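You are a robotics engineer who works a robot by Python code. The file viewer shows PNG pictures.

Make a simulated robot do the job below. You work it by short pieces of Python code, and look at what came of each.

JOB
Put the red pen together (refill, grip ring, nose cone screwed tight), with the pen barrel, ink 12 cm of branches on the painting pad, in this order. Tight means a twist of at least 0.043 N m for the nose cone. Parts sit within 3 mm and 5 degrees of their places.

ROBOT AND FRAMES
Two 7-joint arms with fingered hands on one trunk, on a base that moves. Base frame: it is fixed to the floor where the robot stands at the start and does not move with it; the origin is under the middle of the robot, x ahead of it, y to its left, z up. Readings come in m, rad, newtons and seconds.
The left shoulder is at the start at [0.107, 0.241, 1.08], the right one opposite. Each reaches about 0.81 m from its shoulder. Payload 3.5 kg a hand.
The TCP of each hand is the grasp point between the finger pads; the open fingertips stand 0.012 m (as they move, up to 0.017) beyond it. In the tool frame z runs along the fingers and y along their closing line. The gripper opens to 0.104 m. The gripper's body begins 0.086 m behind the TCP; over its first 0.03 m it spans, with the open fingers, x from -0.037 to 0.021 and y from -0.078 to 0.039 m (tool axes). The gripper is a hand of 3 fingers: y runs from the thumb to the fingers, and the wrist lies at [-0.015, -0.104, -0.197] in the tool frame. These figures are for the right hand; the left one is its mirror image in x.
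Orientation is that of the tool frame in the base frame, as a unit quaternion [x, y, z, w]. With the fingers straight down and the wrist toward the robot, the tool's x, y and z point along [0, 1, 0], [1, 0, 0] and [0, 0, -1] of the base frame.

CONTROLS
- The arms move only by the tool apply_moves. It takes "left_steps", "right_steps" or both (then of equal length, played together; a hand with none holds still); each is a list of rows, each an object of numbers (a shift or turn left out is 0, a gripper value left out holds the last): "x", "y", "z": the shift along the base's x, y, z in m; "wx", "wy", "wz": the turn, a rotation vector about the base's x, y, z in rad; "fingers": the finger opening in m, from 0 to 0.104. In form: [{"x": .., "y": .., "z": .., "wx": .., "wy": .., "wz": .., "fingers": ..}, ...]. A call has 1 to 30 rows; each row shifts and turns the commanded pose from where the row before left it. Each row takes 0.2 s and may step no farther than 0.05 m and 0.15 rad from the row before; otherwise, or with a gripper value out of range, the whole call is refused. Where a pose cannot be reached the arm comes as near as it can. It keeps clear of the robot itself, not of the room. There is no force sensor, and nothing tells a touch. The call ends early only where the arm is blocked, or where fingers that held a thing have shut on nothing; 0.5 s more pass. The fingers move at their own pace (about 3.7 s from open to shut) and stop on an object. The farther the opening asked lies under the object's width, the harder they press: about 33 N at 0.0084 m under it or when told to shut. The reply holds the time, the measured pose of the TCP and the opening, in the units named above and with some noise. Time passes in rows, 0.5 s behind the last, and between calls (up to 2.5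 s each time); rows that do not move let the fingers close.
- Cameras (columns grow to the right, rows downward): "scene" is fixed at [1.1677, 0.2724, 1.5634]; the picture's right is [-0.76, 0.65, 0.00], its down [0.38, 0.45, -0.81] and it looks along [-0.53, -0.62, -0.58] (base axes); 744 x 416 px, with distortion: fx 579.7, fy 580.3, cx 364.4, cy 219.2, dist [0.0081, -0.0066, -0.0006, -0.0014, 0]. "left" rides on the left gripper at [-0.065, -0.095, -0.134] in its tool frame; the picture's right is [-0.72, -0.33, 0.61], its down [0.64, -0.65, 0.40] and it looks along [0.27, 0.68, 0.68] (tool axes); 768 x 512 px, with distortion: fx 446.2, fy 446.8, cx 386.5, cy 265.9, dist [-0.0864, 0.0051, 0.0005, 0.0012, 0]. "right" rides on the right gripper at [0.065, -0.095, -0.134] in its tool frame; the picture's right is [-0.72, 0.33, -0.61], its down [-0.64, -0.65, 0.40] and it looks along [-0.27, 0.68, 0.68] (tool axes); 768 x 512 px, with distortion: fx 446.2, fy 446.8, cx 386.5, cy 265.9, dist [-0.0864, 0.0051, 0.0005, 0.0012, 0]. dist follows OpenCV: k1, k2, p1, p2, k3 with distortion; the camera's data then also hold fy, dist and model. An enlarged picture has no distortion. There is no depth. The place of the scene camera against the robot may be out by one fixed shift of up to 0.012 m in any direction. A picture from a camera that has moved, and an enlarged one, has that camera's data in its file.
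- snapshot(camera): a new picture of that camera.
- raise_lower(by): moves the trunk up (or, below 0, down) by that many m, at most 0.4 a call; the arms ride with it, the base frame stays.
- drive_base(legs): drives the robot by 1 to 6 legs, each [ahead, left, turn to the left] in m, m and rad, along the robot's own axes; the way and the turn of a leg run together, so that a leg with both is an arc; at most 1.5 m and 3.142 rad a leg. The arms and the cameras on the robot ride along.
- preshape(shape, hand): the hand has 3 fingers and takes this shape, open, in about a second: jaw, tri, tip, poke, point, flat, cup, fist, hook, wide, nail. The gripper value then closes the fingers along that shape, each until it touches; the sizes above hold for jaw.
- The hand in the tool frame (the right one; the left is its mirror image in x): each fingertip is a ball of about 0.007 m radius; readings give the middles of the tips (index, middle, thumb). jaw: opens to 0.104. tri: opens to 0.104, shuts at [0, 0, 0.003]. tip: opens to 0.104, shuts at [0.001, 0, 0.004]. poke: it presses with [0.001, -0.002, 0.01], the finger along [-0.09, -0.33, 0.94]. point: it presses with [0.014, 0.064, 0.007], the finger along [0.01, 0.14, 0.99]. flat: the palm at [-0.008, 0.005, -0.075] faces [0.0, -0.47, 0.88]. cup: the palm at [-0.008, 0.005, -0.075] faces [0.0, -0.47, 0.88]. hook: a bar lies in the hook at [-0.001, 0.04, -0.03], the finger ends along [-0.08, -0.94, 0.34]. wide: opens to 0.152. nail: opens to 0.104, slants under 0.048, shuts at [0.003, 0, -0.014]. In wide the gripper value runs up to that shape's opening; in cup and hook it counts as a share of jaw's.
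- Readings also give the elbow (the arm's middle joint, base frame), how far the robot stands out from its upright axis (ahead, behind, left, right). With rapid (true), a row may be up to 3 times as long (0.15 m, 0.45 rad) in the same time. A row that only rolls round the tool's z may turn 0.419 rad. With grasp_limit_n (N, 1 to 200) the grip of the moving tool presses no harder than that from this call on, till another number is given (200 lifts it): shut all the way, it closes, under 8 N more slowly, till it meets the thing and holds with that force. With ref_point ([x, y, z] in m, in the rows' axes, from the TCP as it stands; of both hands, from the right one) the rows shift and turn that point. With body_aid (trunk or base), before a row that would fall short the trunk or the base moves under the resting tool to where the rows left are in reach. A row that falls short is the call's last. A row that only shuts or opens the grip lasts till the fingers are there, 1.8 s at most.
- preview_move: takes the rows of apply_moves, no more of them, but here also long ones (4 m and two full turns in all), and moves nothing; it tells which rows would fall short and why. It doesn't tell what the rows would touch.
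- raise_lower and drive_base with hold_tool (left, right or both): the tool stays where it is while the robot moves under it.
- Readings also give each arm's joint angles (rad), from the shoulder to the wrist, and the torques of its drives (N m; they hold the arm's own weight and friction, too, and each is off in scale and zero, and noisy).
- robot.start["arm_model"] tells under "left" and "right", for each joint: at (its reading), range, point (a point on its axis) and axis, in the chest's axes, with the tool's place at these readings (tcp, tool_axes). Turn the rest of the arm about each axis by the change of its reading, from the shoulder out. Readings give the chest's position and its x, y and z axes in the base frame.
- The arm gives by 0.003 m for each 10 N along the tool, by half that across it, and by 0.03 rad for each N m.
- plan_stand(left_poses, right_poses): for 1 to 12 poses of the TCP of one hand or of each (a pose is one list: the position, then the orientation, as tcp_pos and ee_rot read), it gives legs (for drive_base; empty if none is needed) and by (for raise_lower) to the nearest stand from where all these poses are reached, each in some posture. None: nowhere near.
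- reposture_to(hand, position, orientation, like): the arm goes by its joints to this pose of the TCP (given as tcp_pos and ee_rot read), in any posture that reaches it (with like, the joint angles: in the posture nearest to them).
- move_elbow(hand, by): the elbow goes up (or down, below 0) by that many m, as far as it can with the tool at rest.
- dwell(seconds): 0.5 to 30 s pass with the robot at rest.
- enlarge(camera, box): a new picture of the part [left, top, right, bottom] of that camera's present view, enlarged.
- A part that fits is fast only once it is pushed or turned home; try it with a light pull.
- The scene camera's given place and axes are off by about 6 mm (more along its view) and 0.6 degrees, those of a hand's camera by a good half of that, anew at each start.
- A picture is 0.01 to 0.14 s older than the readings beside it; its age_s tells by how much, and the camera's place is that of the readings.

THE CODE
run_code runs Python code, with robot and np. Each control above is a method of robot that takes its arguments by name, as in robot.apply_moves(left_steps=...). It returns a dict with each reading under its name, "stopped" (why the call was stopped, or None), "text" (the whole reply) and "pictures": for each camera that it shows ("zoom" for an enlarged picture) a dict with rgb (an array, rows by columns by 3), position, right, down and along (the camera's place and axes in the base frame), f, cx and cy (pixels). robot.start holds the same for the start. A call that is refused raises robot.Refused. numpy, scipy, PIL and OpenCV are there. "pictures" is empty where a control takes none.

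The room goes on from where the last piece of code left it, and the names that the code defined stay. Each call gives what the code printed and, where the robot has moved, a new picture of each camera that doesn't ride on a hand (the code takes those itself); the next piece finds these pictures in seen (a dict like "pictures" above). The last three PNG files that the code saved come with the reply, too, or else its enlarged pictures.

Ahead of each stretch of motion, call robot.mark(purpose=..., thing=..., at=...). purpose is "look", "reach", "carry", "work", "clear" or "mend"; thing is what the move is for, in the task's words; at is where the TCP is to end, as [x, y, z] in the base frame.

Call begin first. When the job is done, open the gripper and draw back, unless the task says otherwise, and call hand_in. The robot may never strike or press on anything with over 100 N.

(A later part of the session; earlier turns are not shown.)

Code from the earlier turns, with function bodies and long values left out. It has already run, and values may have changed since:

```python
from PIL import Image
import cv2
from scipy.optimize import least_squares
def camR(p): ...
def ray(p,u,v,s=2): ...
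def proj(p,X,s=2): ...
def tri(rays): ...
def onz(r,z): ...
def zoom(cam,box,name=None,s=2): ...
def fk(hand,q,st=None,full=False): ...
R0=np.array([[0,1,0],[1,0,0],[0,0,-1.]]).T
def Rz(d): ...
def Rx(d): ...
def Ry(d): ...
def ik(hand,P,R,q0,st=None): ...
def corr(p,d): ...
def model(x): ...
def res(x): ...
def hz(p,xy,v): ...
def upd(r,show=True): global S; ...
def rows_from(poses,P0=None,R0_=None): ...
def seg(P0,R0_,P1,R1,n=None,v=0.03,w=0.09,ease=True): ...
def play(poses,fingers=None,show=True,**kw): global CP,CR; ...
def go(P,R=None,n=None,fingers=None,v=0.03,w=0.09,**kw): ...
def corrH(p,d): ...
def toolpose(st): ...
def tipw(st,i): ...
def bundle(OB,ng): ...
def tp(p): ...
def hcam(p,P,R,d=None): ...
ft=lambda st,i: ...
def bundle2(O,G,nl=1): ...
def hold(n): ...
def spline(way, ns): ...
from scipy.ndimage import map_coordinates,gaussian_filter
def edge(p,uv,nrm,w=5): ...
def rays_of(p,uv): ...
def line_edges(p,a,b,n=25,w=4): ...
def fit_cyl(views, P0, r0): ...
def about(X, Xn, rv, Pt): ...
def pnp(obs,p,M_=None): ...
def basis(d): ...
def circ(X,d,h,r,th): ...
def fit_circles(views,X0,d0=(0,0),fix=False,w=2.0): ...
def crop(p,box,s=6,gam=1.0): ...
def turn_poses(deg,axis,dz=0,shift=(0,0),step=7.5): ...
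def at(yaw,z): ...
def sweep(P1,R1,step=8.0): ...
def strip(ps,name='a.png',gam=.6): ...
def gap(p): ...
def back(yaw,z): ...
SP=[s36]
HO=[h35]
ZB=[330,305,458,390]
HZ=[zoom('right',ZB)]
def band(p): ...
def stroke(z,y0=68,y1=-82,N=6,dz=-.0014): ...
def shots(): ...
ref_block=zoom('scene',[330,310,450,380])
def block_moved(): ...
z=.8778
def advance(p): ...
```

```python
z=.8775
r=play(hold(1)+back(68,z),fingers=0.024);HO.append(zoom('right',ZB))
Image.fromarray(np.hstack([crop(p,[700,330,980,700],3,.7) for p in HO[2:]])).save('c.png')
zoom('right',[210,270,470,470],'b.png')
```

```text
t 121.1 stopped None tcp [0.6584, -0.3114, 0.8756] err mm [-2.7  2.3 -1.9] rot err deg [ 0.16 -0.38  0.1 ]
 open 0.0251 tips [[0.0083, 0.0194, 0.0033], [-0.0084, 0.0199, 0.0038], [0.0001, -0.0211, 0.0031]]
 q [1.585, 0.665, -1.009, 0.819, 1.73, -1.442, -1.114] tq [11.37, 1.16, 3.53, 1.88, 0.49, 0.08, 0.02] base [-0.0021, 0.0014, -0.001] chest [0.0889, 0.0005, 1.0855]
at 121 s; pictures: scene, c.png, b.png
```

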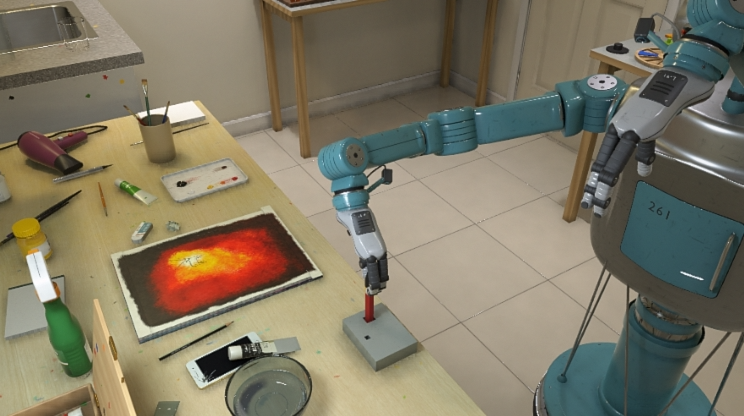

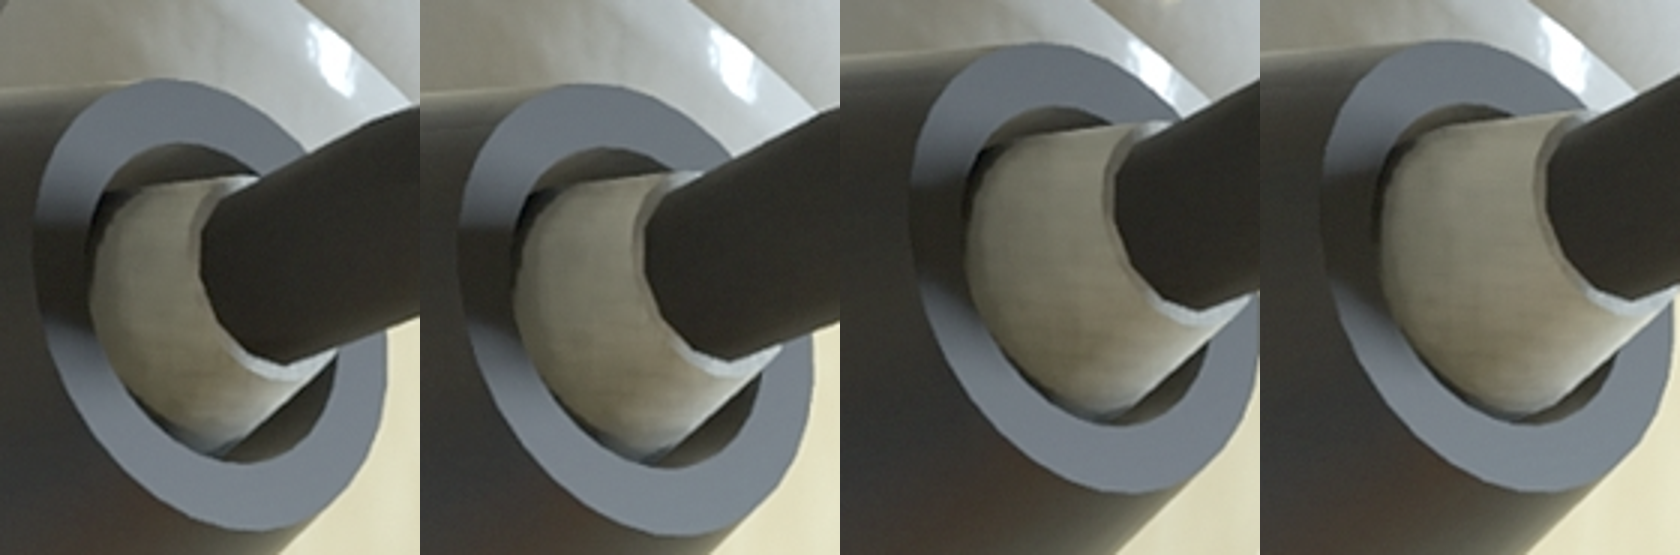

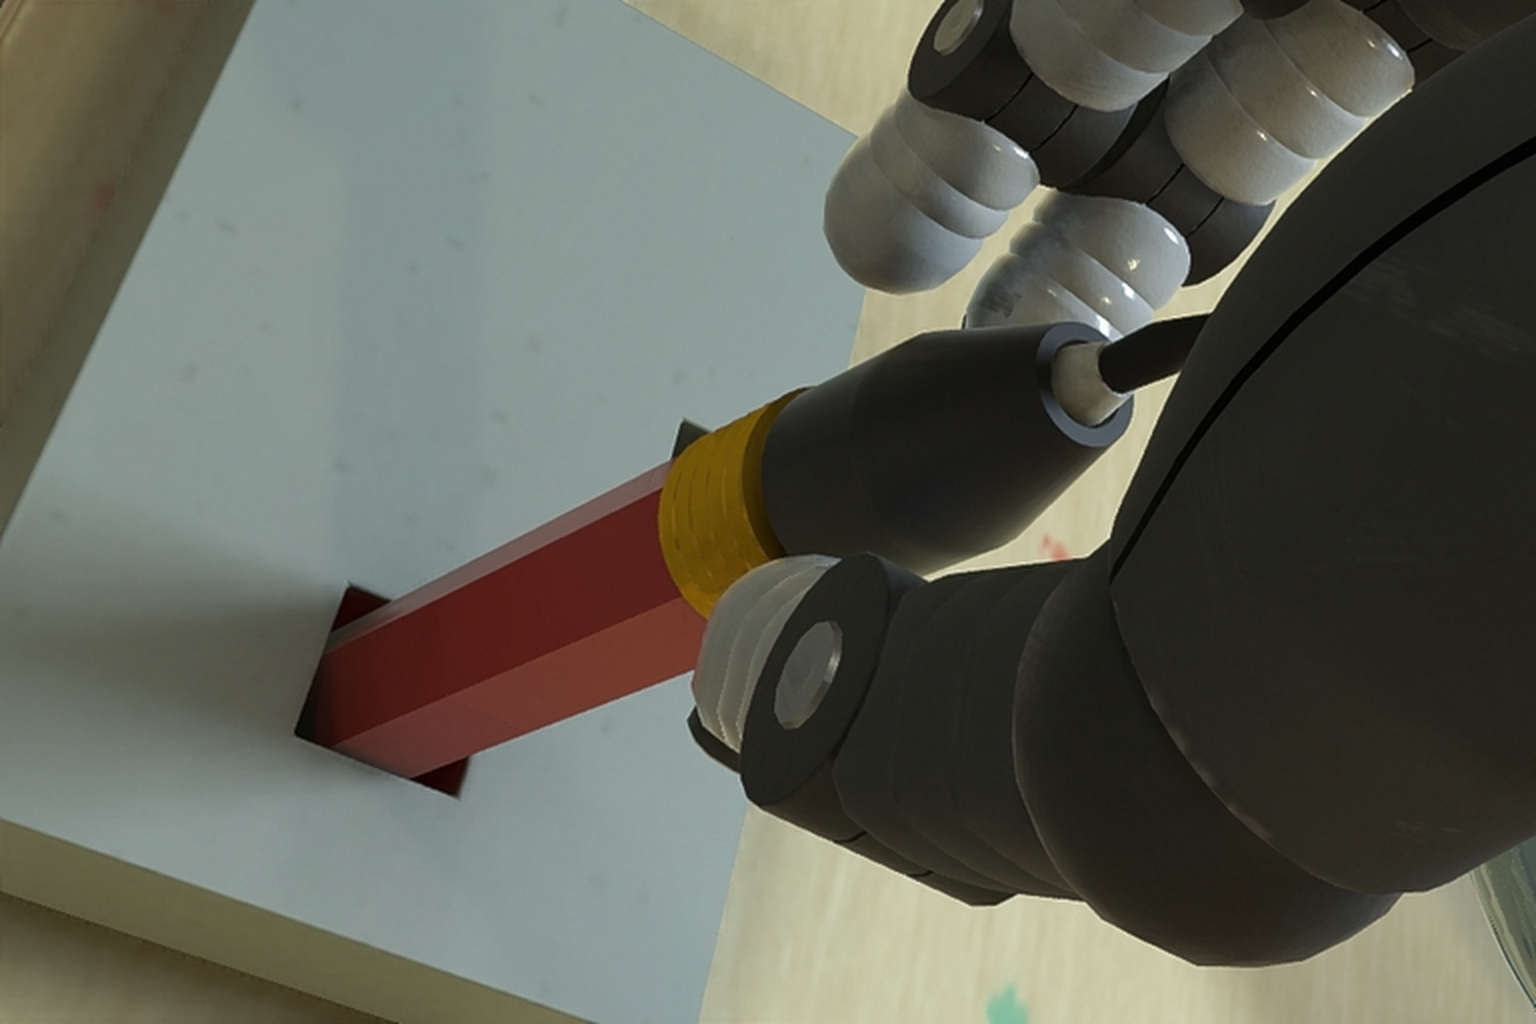

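```python
for i,y in enumerate([18,-32,-82]):
    t=(68-y)/150;P1,R1=at(y,z-.0012*t)
    r=play((hold(1) if i==0 else [])+sweep(P1+np.array([.0002,-.0004,0])*t,R1),fingers=0.0 if i==0 else None,grasp_limit_n=7)
    shots();bm=block_moved();print('block',bm)
    if abs(bm).max()>2 or r['stopped']:break
```

```text
t 124.3 stopped None tcp [0.6588, -0.3116, 0.8752] err mm [-2.6  2.3 -1.9] rot err deg [-0.02 -0.41 -0.02]
 open 0.0087 tips [[0.0083, 0.0096, 0.0039], [-0.0083, 0.0114, 0.0034], [0.0005, -0.0152, 0.0023]]
 q [1.522, 0.911, -1.141, 1.454, 1.246, -1.098, 0.194] tq [9.7, 3.28, 5.5, 1.51, -0.09, 0.43, 0.08] base [-0.0021, 0.0014, -0.001] chest [0.088, -0.0005, 1.0851]
block [0 0 0 0]
t 126.3 stopped None tcp [0.6597, -0.312, 0.875] err mm [-1.9  2.2 -1.7] rot err deg [ 0.16 -0.04  0.15]
 open 0.0087 tips [[0.0086, 0.0093, 0.0043], [-0.0089, 0.011, 0.0039], [0.0, -0.0136, 0.0033]]
 q [1.564, 0.773, -1.215, 1.545, 0.768, -1.532, 1.237] tq [10.65, 1.31, 5.25, 0.94, -0.55, 0.22, 0.04] base [-0.0021, 0.0014, -0.001] chest [0.0881, -0.0002, 1.0855]
block [0 0 0 0]
t 128.3 stopped None tcp [0.6599, -0.3131, 0.8747] err mm [-1.7  1.5 -1.6] rot err deg [0.34 0.02 0.38]
 open 0.0088 tips [[0.0079, 0.0104, 0.0041], [-0.0089, 0.011, 0.0039], [0.0, -0.0136, 0.0033]]
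 q [1.632, 0.452, -1.232, 1.11, 0.688, -1.969, 1.862] tq [11.91, -0.04, 3.86, 1.22, -0.6, -0.12, 0.05] base [-0.0021, 0.0014, -0.001] chest [0.0882, -0.0003, 1.0857]
block [0 0 0 0]
at 128 s; pictures: scene, a.png, b.png, c.png
```

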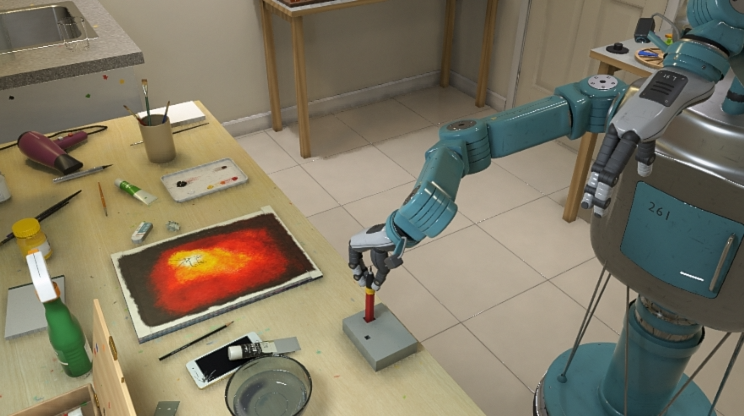

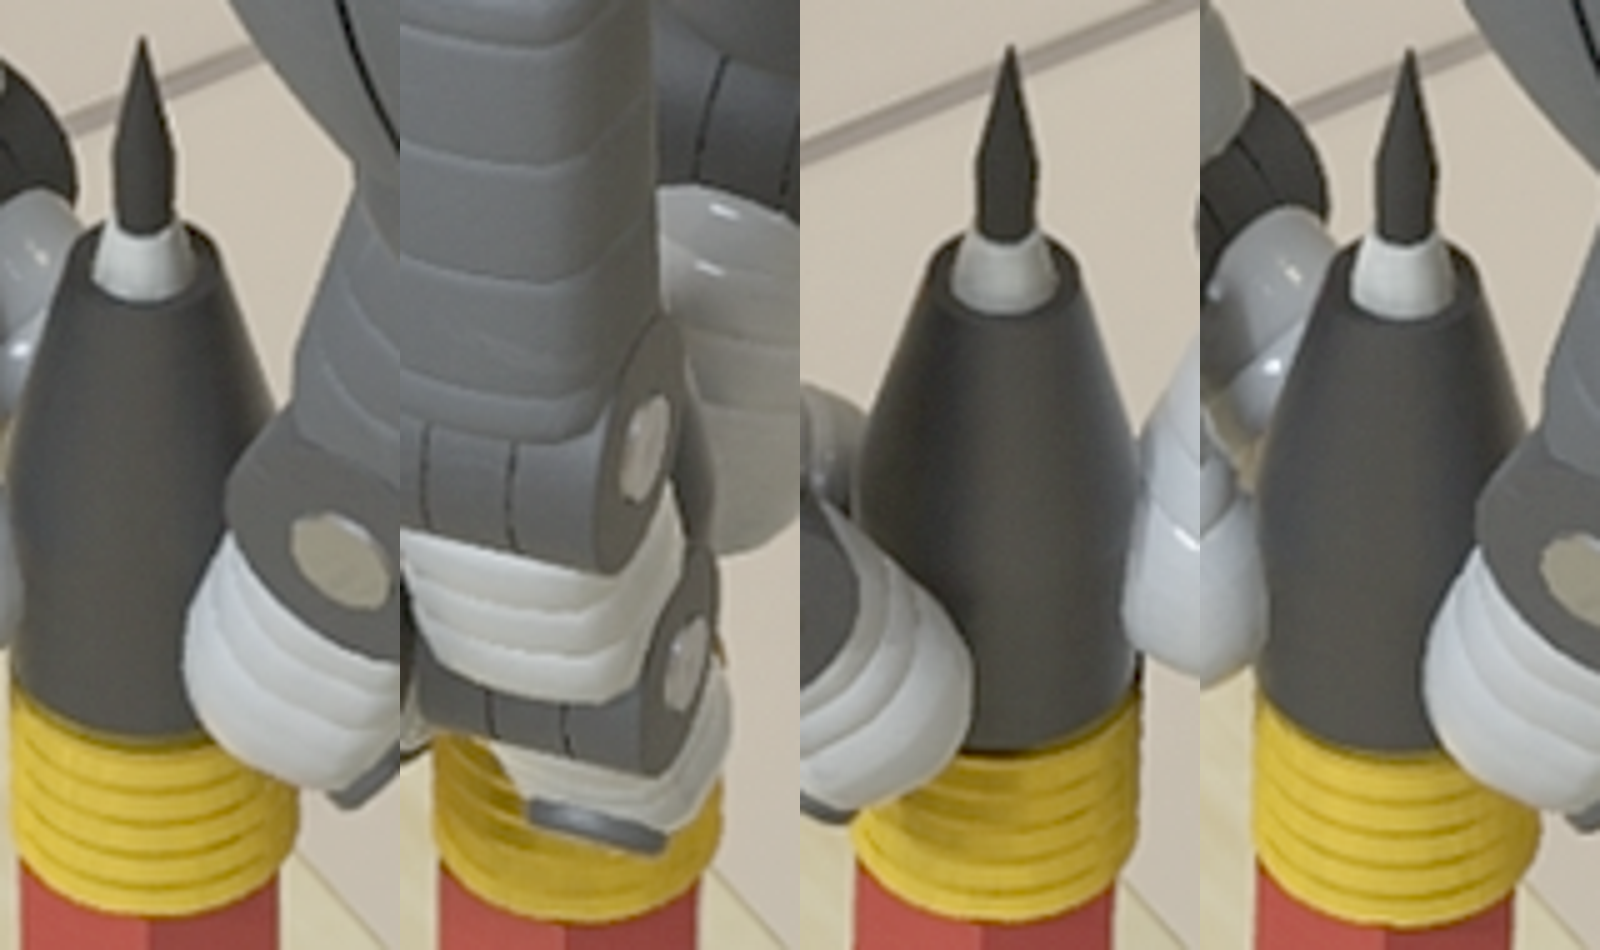

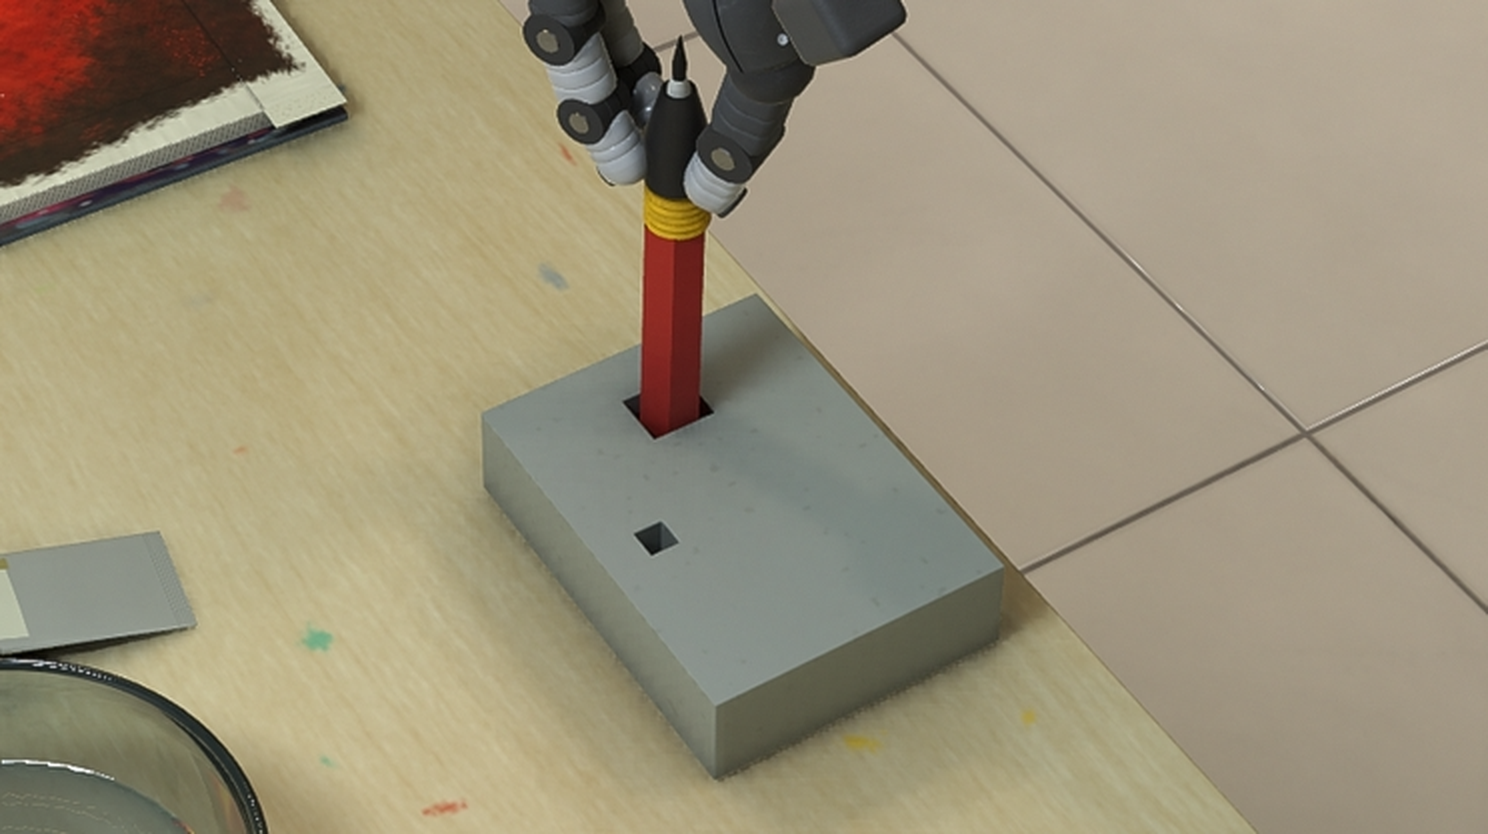

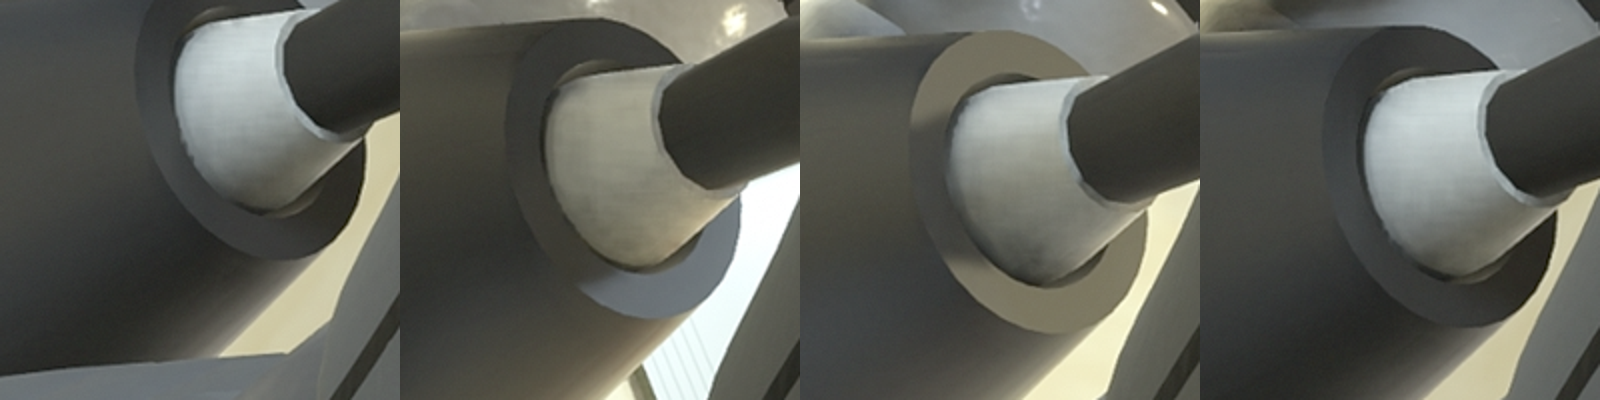

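```python
z=.8775
r=play(hold(1)+back(68,z),fingers=0.024,show=False);HO.append(zoom('right',ZB))
for i,y in enumerate([18,-32,-82]):
    t=(68-y)/150;P1,R1=at(y,z-.0012*t)
    r=play((hold(1) if i==0 else [])+sweep(P1+np.array([.0004,-.0006,0])*t,R1),fingers=0.0 if i==0 else None,grasp_limit_n=7)
    shots();bm=block_moved();print('block',bm)
    if abs(bm).max()>2 or r['stopped']:break
```

```text
t 136.0 stopped None tcp [0.6598, -0.3113, 0.8737] err mm [-1.7  2.6 -3.4] rot err deg [ 0.09 -0.07  0.23]
 open 0.006 tips [[0.0087, 0.0101, 0.0041], [-0.0084, 0.0131, 0.0048], [0.0, -0.0119, 0.0025]]
 q [1.55, 0.915, -1.192, 1.449, 1.269, -1.075, 0.194] tq [10.21, 2.68, 5.31, 1.46, -0.05, 0.4, 0.09] base [-0.0021, 0.0014, -0.001] chest [0.088, -0.0008, 1.086]
block [0 0 0 0]
t 138.2 stopped None tcp [0.6592, -0.3137, 0.8745] err mm [-2.5  0.6 -2.2] rot err deg [ 0.06 -0.1   0.25]
 open 0.006 tips [[0.0087, 0.0101, 0.0041], [-0.0084, 0.0131, 0.0048], [0.0, -0.0119, 0.0025]]
 q [1.593, 0.78, -1.26, 1.546, 0.789, -1.515, 1.255] tq [10.33, 2.6, 5.41, 1.01, -0.55, 0.21, -0.06] base [-0.0021, 0.0014, -0.001] chest [0.0884, -0.0005, 1.0846]
block [0 0 0 0]
t 140.5 stopped None tcp [0.659, -0.3135, 0.874] err mm [-2.8  1.3 -2.3] rot err deg [0.   0.   0.49]
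 open 0.0055 tips [[0.0087, 0.0101, 0.0041], [-0.0084, 0.0123, 0.0047], [-0.0011, -0.0129, 0.0026]]
 q [1.63, 0.456, -1.234, 1.119, 0.686, -1.967, 1.864] tq [11.09, 1.41, 3.69, 1.47, -0.55, -0.16, -0.06] base [-0.0021, 0.0014, -0.001] chest [0.0874, 0.0003, 1.0865]
block [0 0 0 0]
at 141 s; pictures: scene, a.png, b.png, c.png
```

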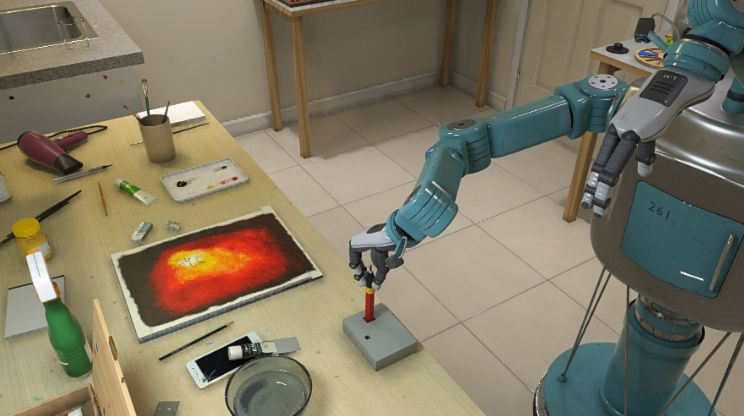

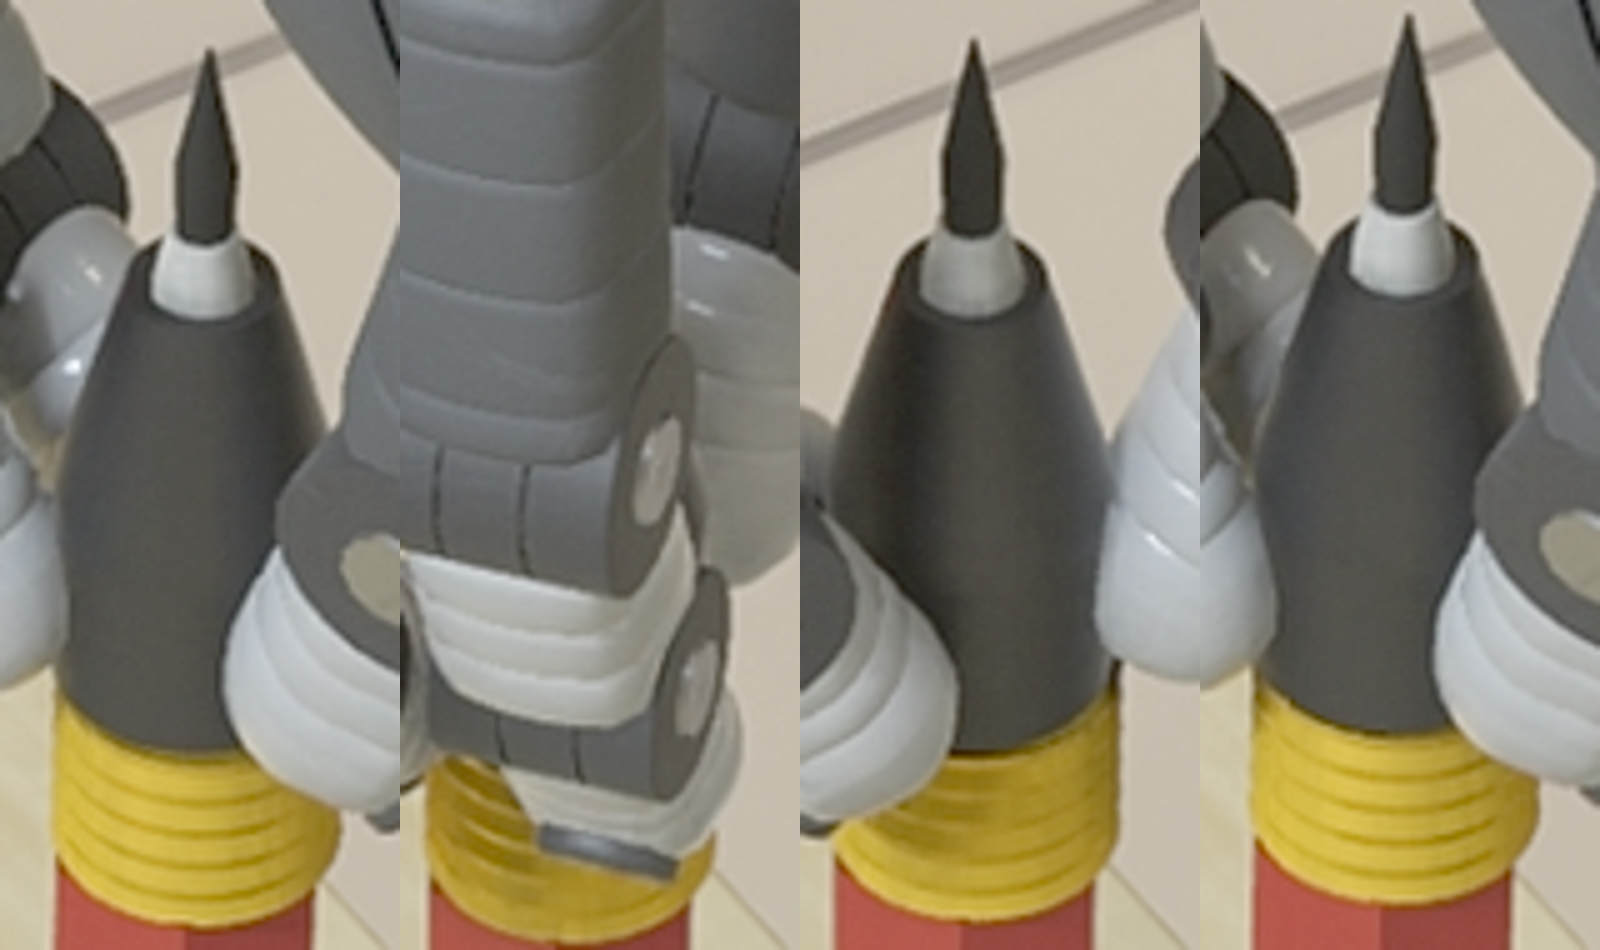

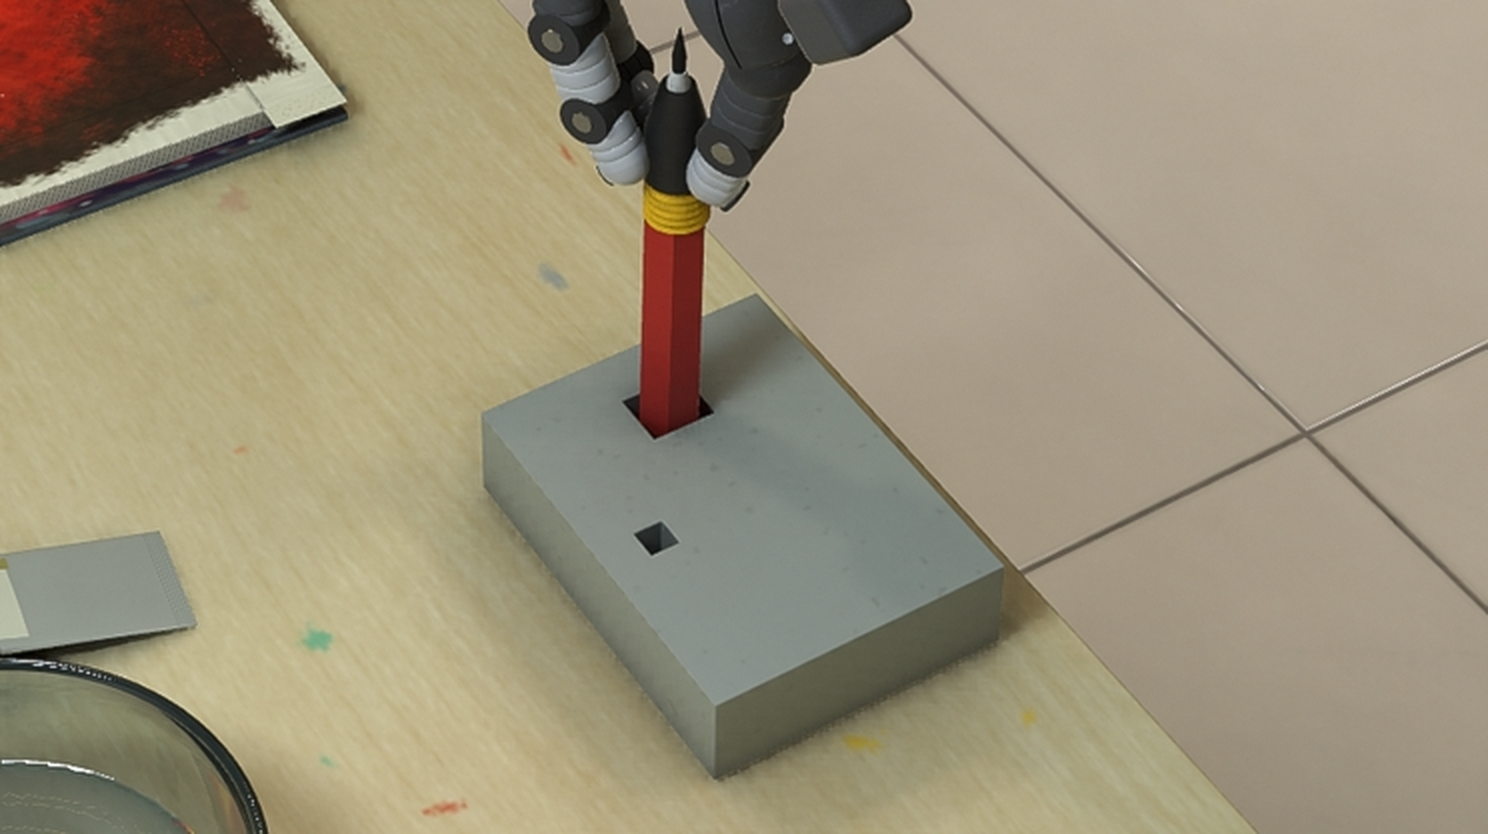

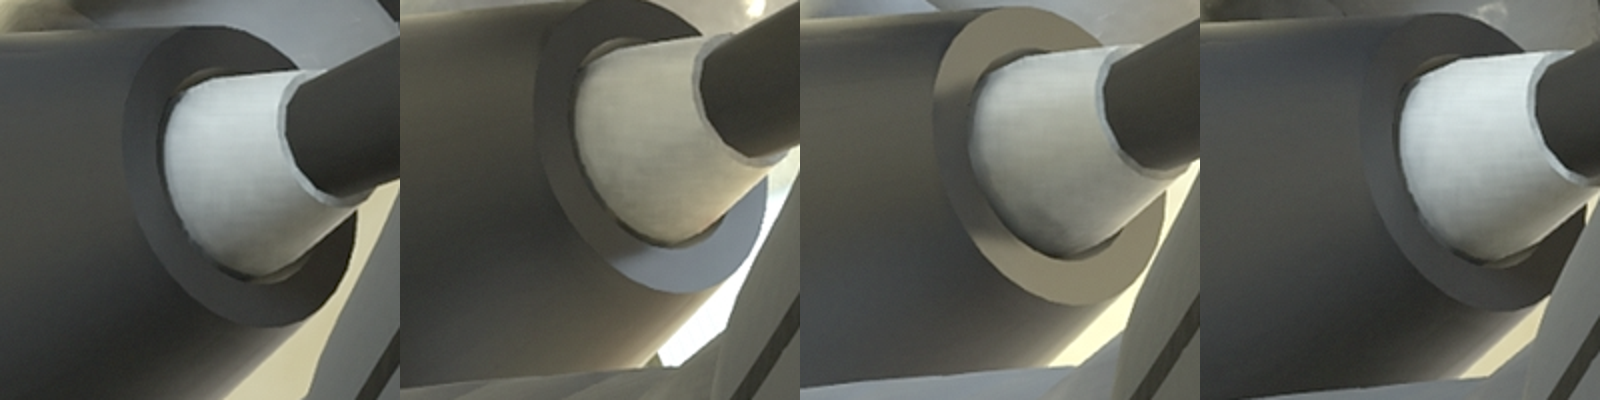

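```python
z=.8790
r=play(hold(1)+back(68,z),fingers=0.024);HO.append(zoom('right',ZB))
Image.fromarray(np.hstack([crop(p,[680,300,1020,700],3,.7) for p in HO[-3:]])).save('c.png')
h40=zoom('right',[210,270,470,470],'b.png')
zoom('scene',[310,260,450,380],'a.png');
```

```text
t 144.9 stopped None tcp [0.6583, -0.3119, 0.8784] err mm [-2.8  1.8 -0.6] rot err deg [-0.   -0.    0.32]
 open 0.0242 tips [[0.0081, 0.0196, 0.0039], [-0.0075, 0.019, 0.0047], [-0.0001, -0.0206, 0.003]]
 q [1.611, 0.675, -1.075, 0.824, 1.778, -1.426, -1.11] tq [11.21, 1.64, 3.64, 1.65, 0.49, 0.11, -0.03] base [-0.0021, 0.0014, -0.001] chest [0.0874, 0.0002, 1.0864]
at 145 s; pictures: scene, c.png, b.png, a.png
```

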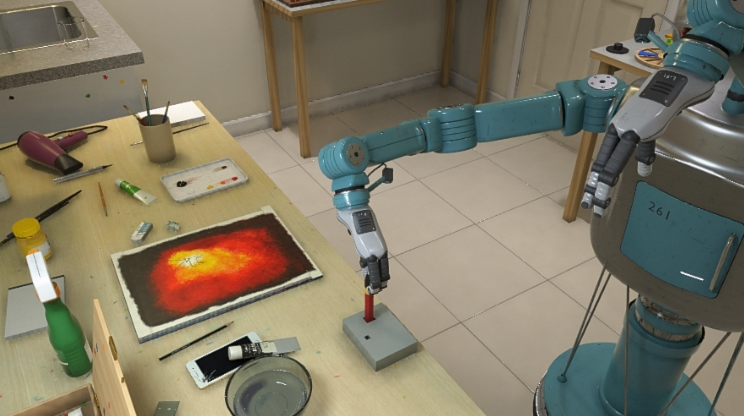

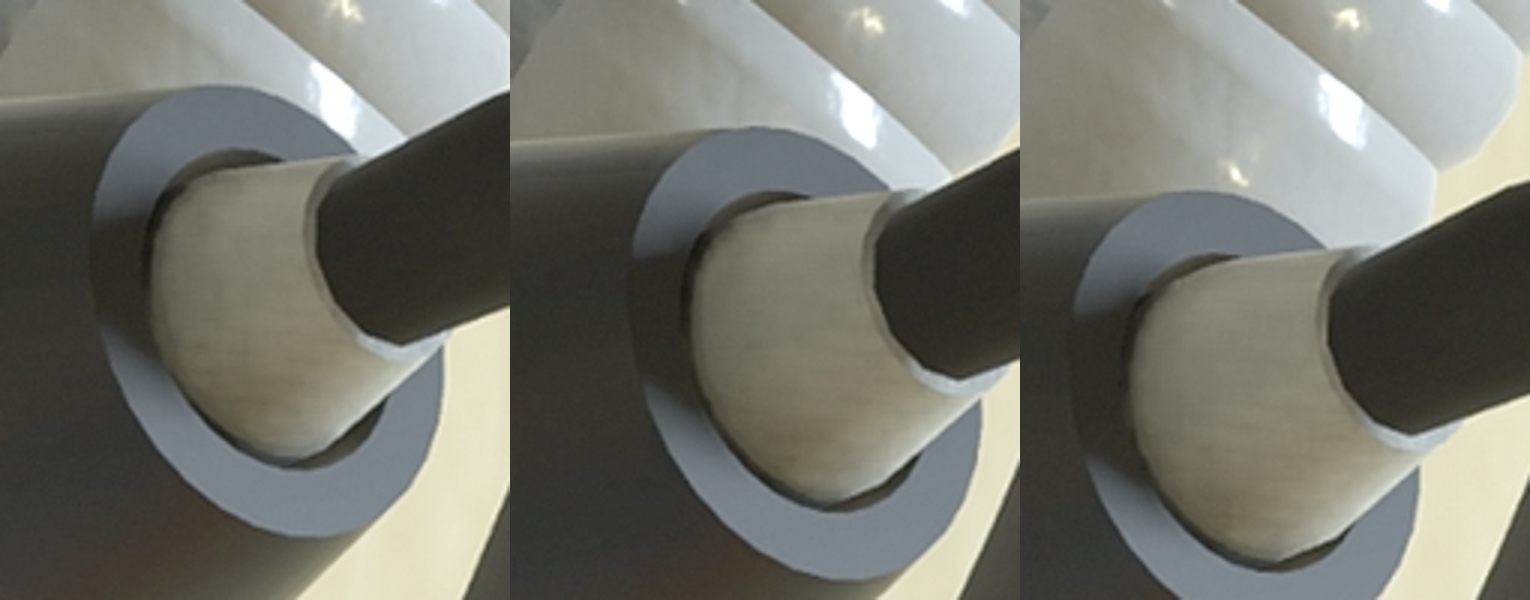

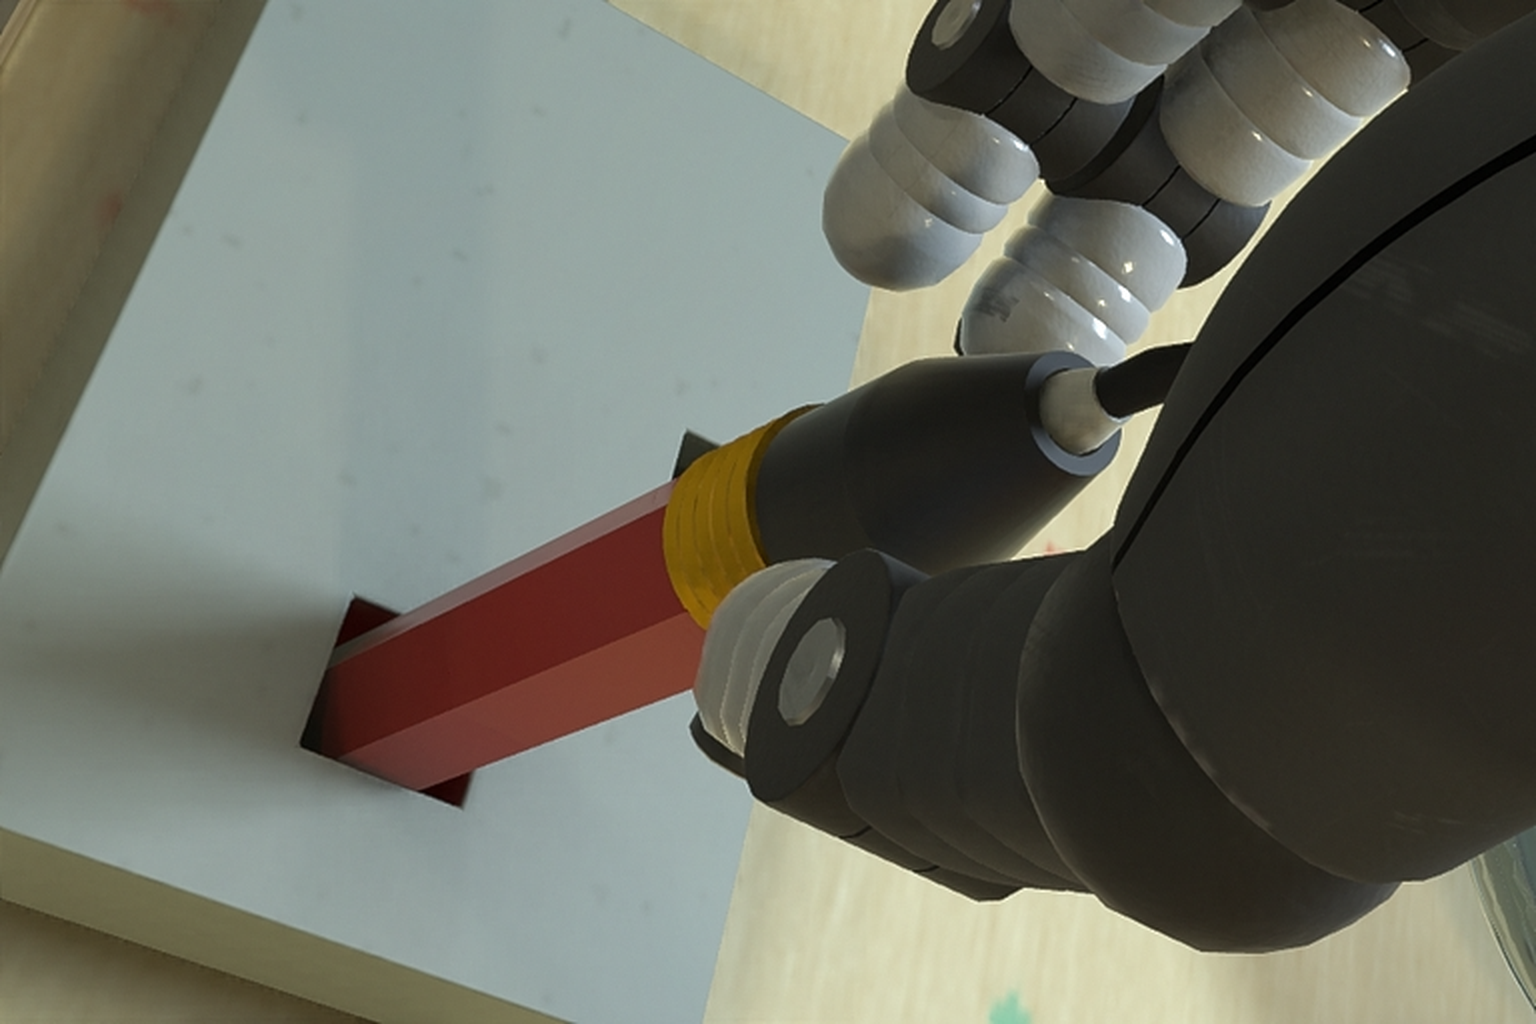

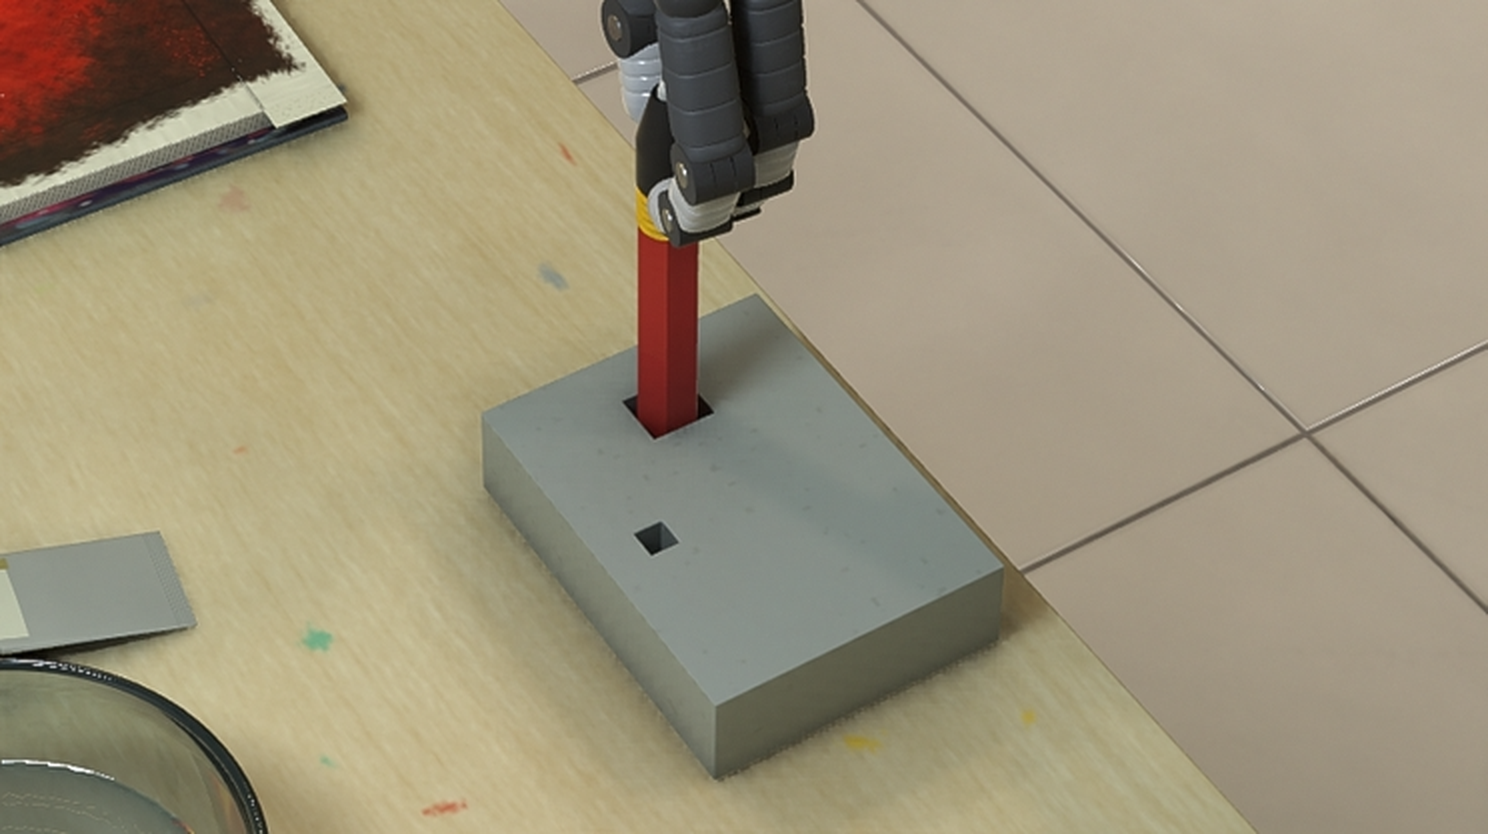

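```python
def rim(p,c0,show=False):
    # cone's top face outer rim, seen in the tool frame; gives harmonic amplitudes and phases
    q=hcam(p,np.zeros(3),R0);X=onz(ray(q,*c0),.0165);d=np.array([0,0,1.]);r=.00465
    th=np.radians(np.arange(0,360,1.))
    for it in range(4):
        u0=proj(q,circ(X,d,0,r,th),1);t=proj(q,circ(X,d,0,r,th+.01),1)-u0;t/=np.linalg.norm(t,axis=1)[:,None]
        e=edge(p,u0,np.c_[-t[:,1],t[:,0]],[6,3,1.5,1.5][it]);D=rays_of(q,e)
        def f(x):
            C=np.r_[x[:2],.0165];dd=np.r_[x[3:5],1];v=q['position']+D*(((C-q['position'])@dd)/(D@dd))[:,None]-C;return (np.linalg.norm(v,axis=1)-x[2])*1000
        s=least_squares(f,np.r_[X[:2],r,d[:2]],loss='cauchy',f_scale=.02,x_scale='jac');X=np.r_[s.x[:2],.0165];r=s.x[2];d=np.r_[s.x[3:5],1]
    m=abs(s.fun)<.05;A={n:2*np.mean(s.fun[m]*np.exp(1j*n*th[m])) for n in range(12,50)}
    return A,m.sum(),r,d
cs=[(640+239,320+177),(640+251,320+145),(640+248,320+156),(640+275,320+162)]
for p,c in zip(HZ[-4:],cs):
    A,n,r_,d=rim(p,c);b=sorted(A,key=lambda k:-abs(A[k]))[:3];print(n,round(r_*1000,2),d,[(k,round(abs(A[k])*1000,1),round(np.degrees(np.angle(A[k]))/k,2)) for k in b])
cs=[(640+258,320+159),(640+247,320+111),(640+245,320+123),(640+250,320+112),(640+223,320+168),(640+228,320+182)]
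for p,c in zip(HZ[-10:-4],cs):
    A,n,r_,d=rim(p,c);b=sorted(A,key=lambda k:-abs(A[k]))[:3];print(n,round(r_*1000,2),d,[(k,round(abs(A[k])*1000,1),round(np.degrees(np.angle(A[k]))/k,2)) for k in b])
```

```text
305 4.85 [-0.011  -0.0169  1.    ] [(32, np.float64(6.6), np.float64(-0.9)), (13, np.float64(5.7), np.float64(-8.9)), (24, np.float64(3.7), np.float64(-3.31))]
279 4.83 [0.0162 0.001  1.    ] [(32, np.float64(6.4), np.float64(0.59)), (19, np.float64(6.1), np.float64(-6.43)), (13, np.float64(4.6), np.float64(13.7))]
283 4.82 [ 0.0002 -0.0081  1.    ] [(32, np.float64(8.4), np.float64(0.8)), (28, np.float64(4.2), np.float64(-3.04)), (13, np.float64(4.0), np.float64(-11.9))]
256 4.82 [ 0.0039 -0.0342  1.    ] [(32, np.float64(9.0), np.float64(-2.09)), (22, np.float64(6.6), np.float64(-5.39)), (18, np.float64(6.2), np.float64(-6.63))]
304 4.83 [ 0.0047 -0.0196  1.    ] [(32, np.float64(7.3), np.float64(-3.0)), (36, np.float64(3.2), np.float64(-1.58)), (19, np.float64(3.0), np.float64(6.75))]
296 4.81 [ 0.0347 -0.0063  1.    ] [(12, np.float64(6.6), np.float64(0.67)), (32, np.float64(5.8), np.float64(-0.56)), (26, np.float64(5.5), np.float64(5.75))]
296 4.83 [ 0.0223 -0.006   1.    ] [(32, np.float64(5.5), np.float64(-2.41)), (22, np.float64(4.6), np.float64(-2.68)), (19, np.float64(4.5), np.float64(-6.02))]
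315 4.83 [ 0.0211 -0.0085  1.    ] [(32, np.float64(7.4), np.float64(-1.01)), (25, np.float64(3.4), np.float64(-5.7)), (33, np.float64(3.3), np.float64(3.84))]
269 4.84 [ 0.0086 -0.0053  1.    ] [(32, np.float64(8.9), np.float64(0.11)), (26, np.float64(6.6), np.float64(5.36)), (18, np.float64(5.0), np.float64(7.36))]
298 4.85 [-0.0124 -0.0021  1.    ] [(32, np.float64(6.9), np.float64(-1.03)), (38, np.float64(3.9), np.float64(2.75)), (19, np.float64(3.8), np.float64(-6.2))]
at 145 s; pictures: none, as the robot has not moved
```

```python
def find_top(p):
    # centre of the cone's top from the white neck
    a=gaussian_filter(p['rgb'].astype(float).mean(2),.8);tpl=gaussian_filter(HZ_ref['rgb'].astype(float).mean(2),.8)
    g=lambda a:cv2.magnitude(cv2.Sobel(np.log(a+5).astype(np.float32),-1,1,0),cv2.Sobel(np.log(a+5).astype(np.float32),-1,0,1)).clip(0,.6)
    u,v=445,232;m=cv2.matchTemplate(g(a)[120:380,300:560],g(tpl)[v-75:v+75,u-62:u+62],cv2.TM_CCOEFF_NORMED);l=cv2.minMaxLoc(m)[3];return (2*(l[0]+300+62),2*(l[1]+120+75))
HZ_ref=HZ[-3]
def phase(p):
    c=find_top(p);A,n,r_,d=rim(p,c);return c,int(n),round(abs(A[32])*1000,1),round(np.degrees(np.angle(A[32]))/32,2)
print('open',phase(HO[-1]))
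axis=np.array([.6618,-.3146])
for i,y in enumerate([53,38,23]):
    t=(68-y)/45;P1,R1=at(y,z-.0012*t)
    r=play((hold(1) if i==0 else [])+sweep(P1,R1),fingers=0.0 if i==0 else None,grasp_limit_n=11)
    shots();bm=block_moved();print('block',bm,phase(HZ[-1]))
    if abs(bm).max()>2 or r['stopped']:break
```

```text
open ((828, 576), 301, np.float64(6.7), np.float64(5.55))
t 147.4 stopped None tcp [0.6587, -0.312, 0.876] err mm [-3.1  2.3 -2.6] rot err deg [ 0.22 -0.07  0.06]
 open 0.011 tips [[0.0076, 0.0065, 0.0034], [-0.0087, 0.0126, 0.0033], [-0.0006, -0.0141, 0.002]]
 q [1.553, 0.791, -1.077, 1.079, 1.689, -1.253, -0.745] tq [10.13, 3.3, 4.91, 1.71, 0.3, 0.39, 0.02] base [-0.0021, 0.0014, -0.001] chest [0.0875, 0.0004, 1.0863]
block [0 0 0 0] ((914, 582), 261, np.float64(5.3), np.float64(-3.98))
t 148.7 stopped None tcp [0.6585, -0.3124, 0.8763] err mm [-3.3  1.9 -1.9] rot err deg [ 0.   -0.26  0.41]
 open 0.0073 tips [[0.0092, 0.0056, 0.0037], [-0.0089, 0.0136, 0.0033], [-0.001, -0.0132, 0.004]]
 q [1.562, 0.878, -1.155, 1.274, 1.564, -1.112, -0.358] tq [9.6, 2.97, 4.88, 0.29, 0.0, 0.12, -0.09] base [-0.0021, 0.0014, -0.001] chest [0.0881, 0.0007, 1.0846]
block [0 0 0 0] ((926, 578), 251, np.float64(5.6), np.float64(4.08))
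t 150.1 stopped None tcp [0.6591, -0.3097, 0.8761] err mm [-2.8  4.6 -1.7] rot err deg [-0.19 -0.29  0.26]
 open 0.0074 tips [[0.0099, 0.0041, 0.0028], [-0.0093, 0.0126, 0.0057], [-0.001, -0.0132, 0.004]]
 q [1.562, 0.916, -1.194, 1.419, 1.349, -1.068, 0.059] tq [8.99, 4.97, 4.73, -0.71, -0.5, -0.07, -0.13] base [-0.0021, 0.0014, -0.001] chest [0.088, 0.001, 1.0846]
block [0 0 0 0] ((926, 560), 246, np.float64(7.4), np.float64(-1.81))
at 150 s; pictures: scene, a.png, b.png, c.png
```

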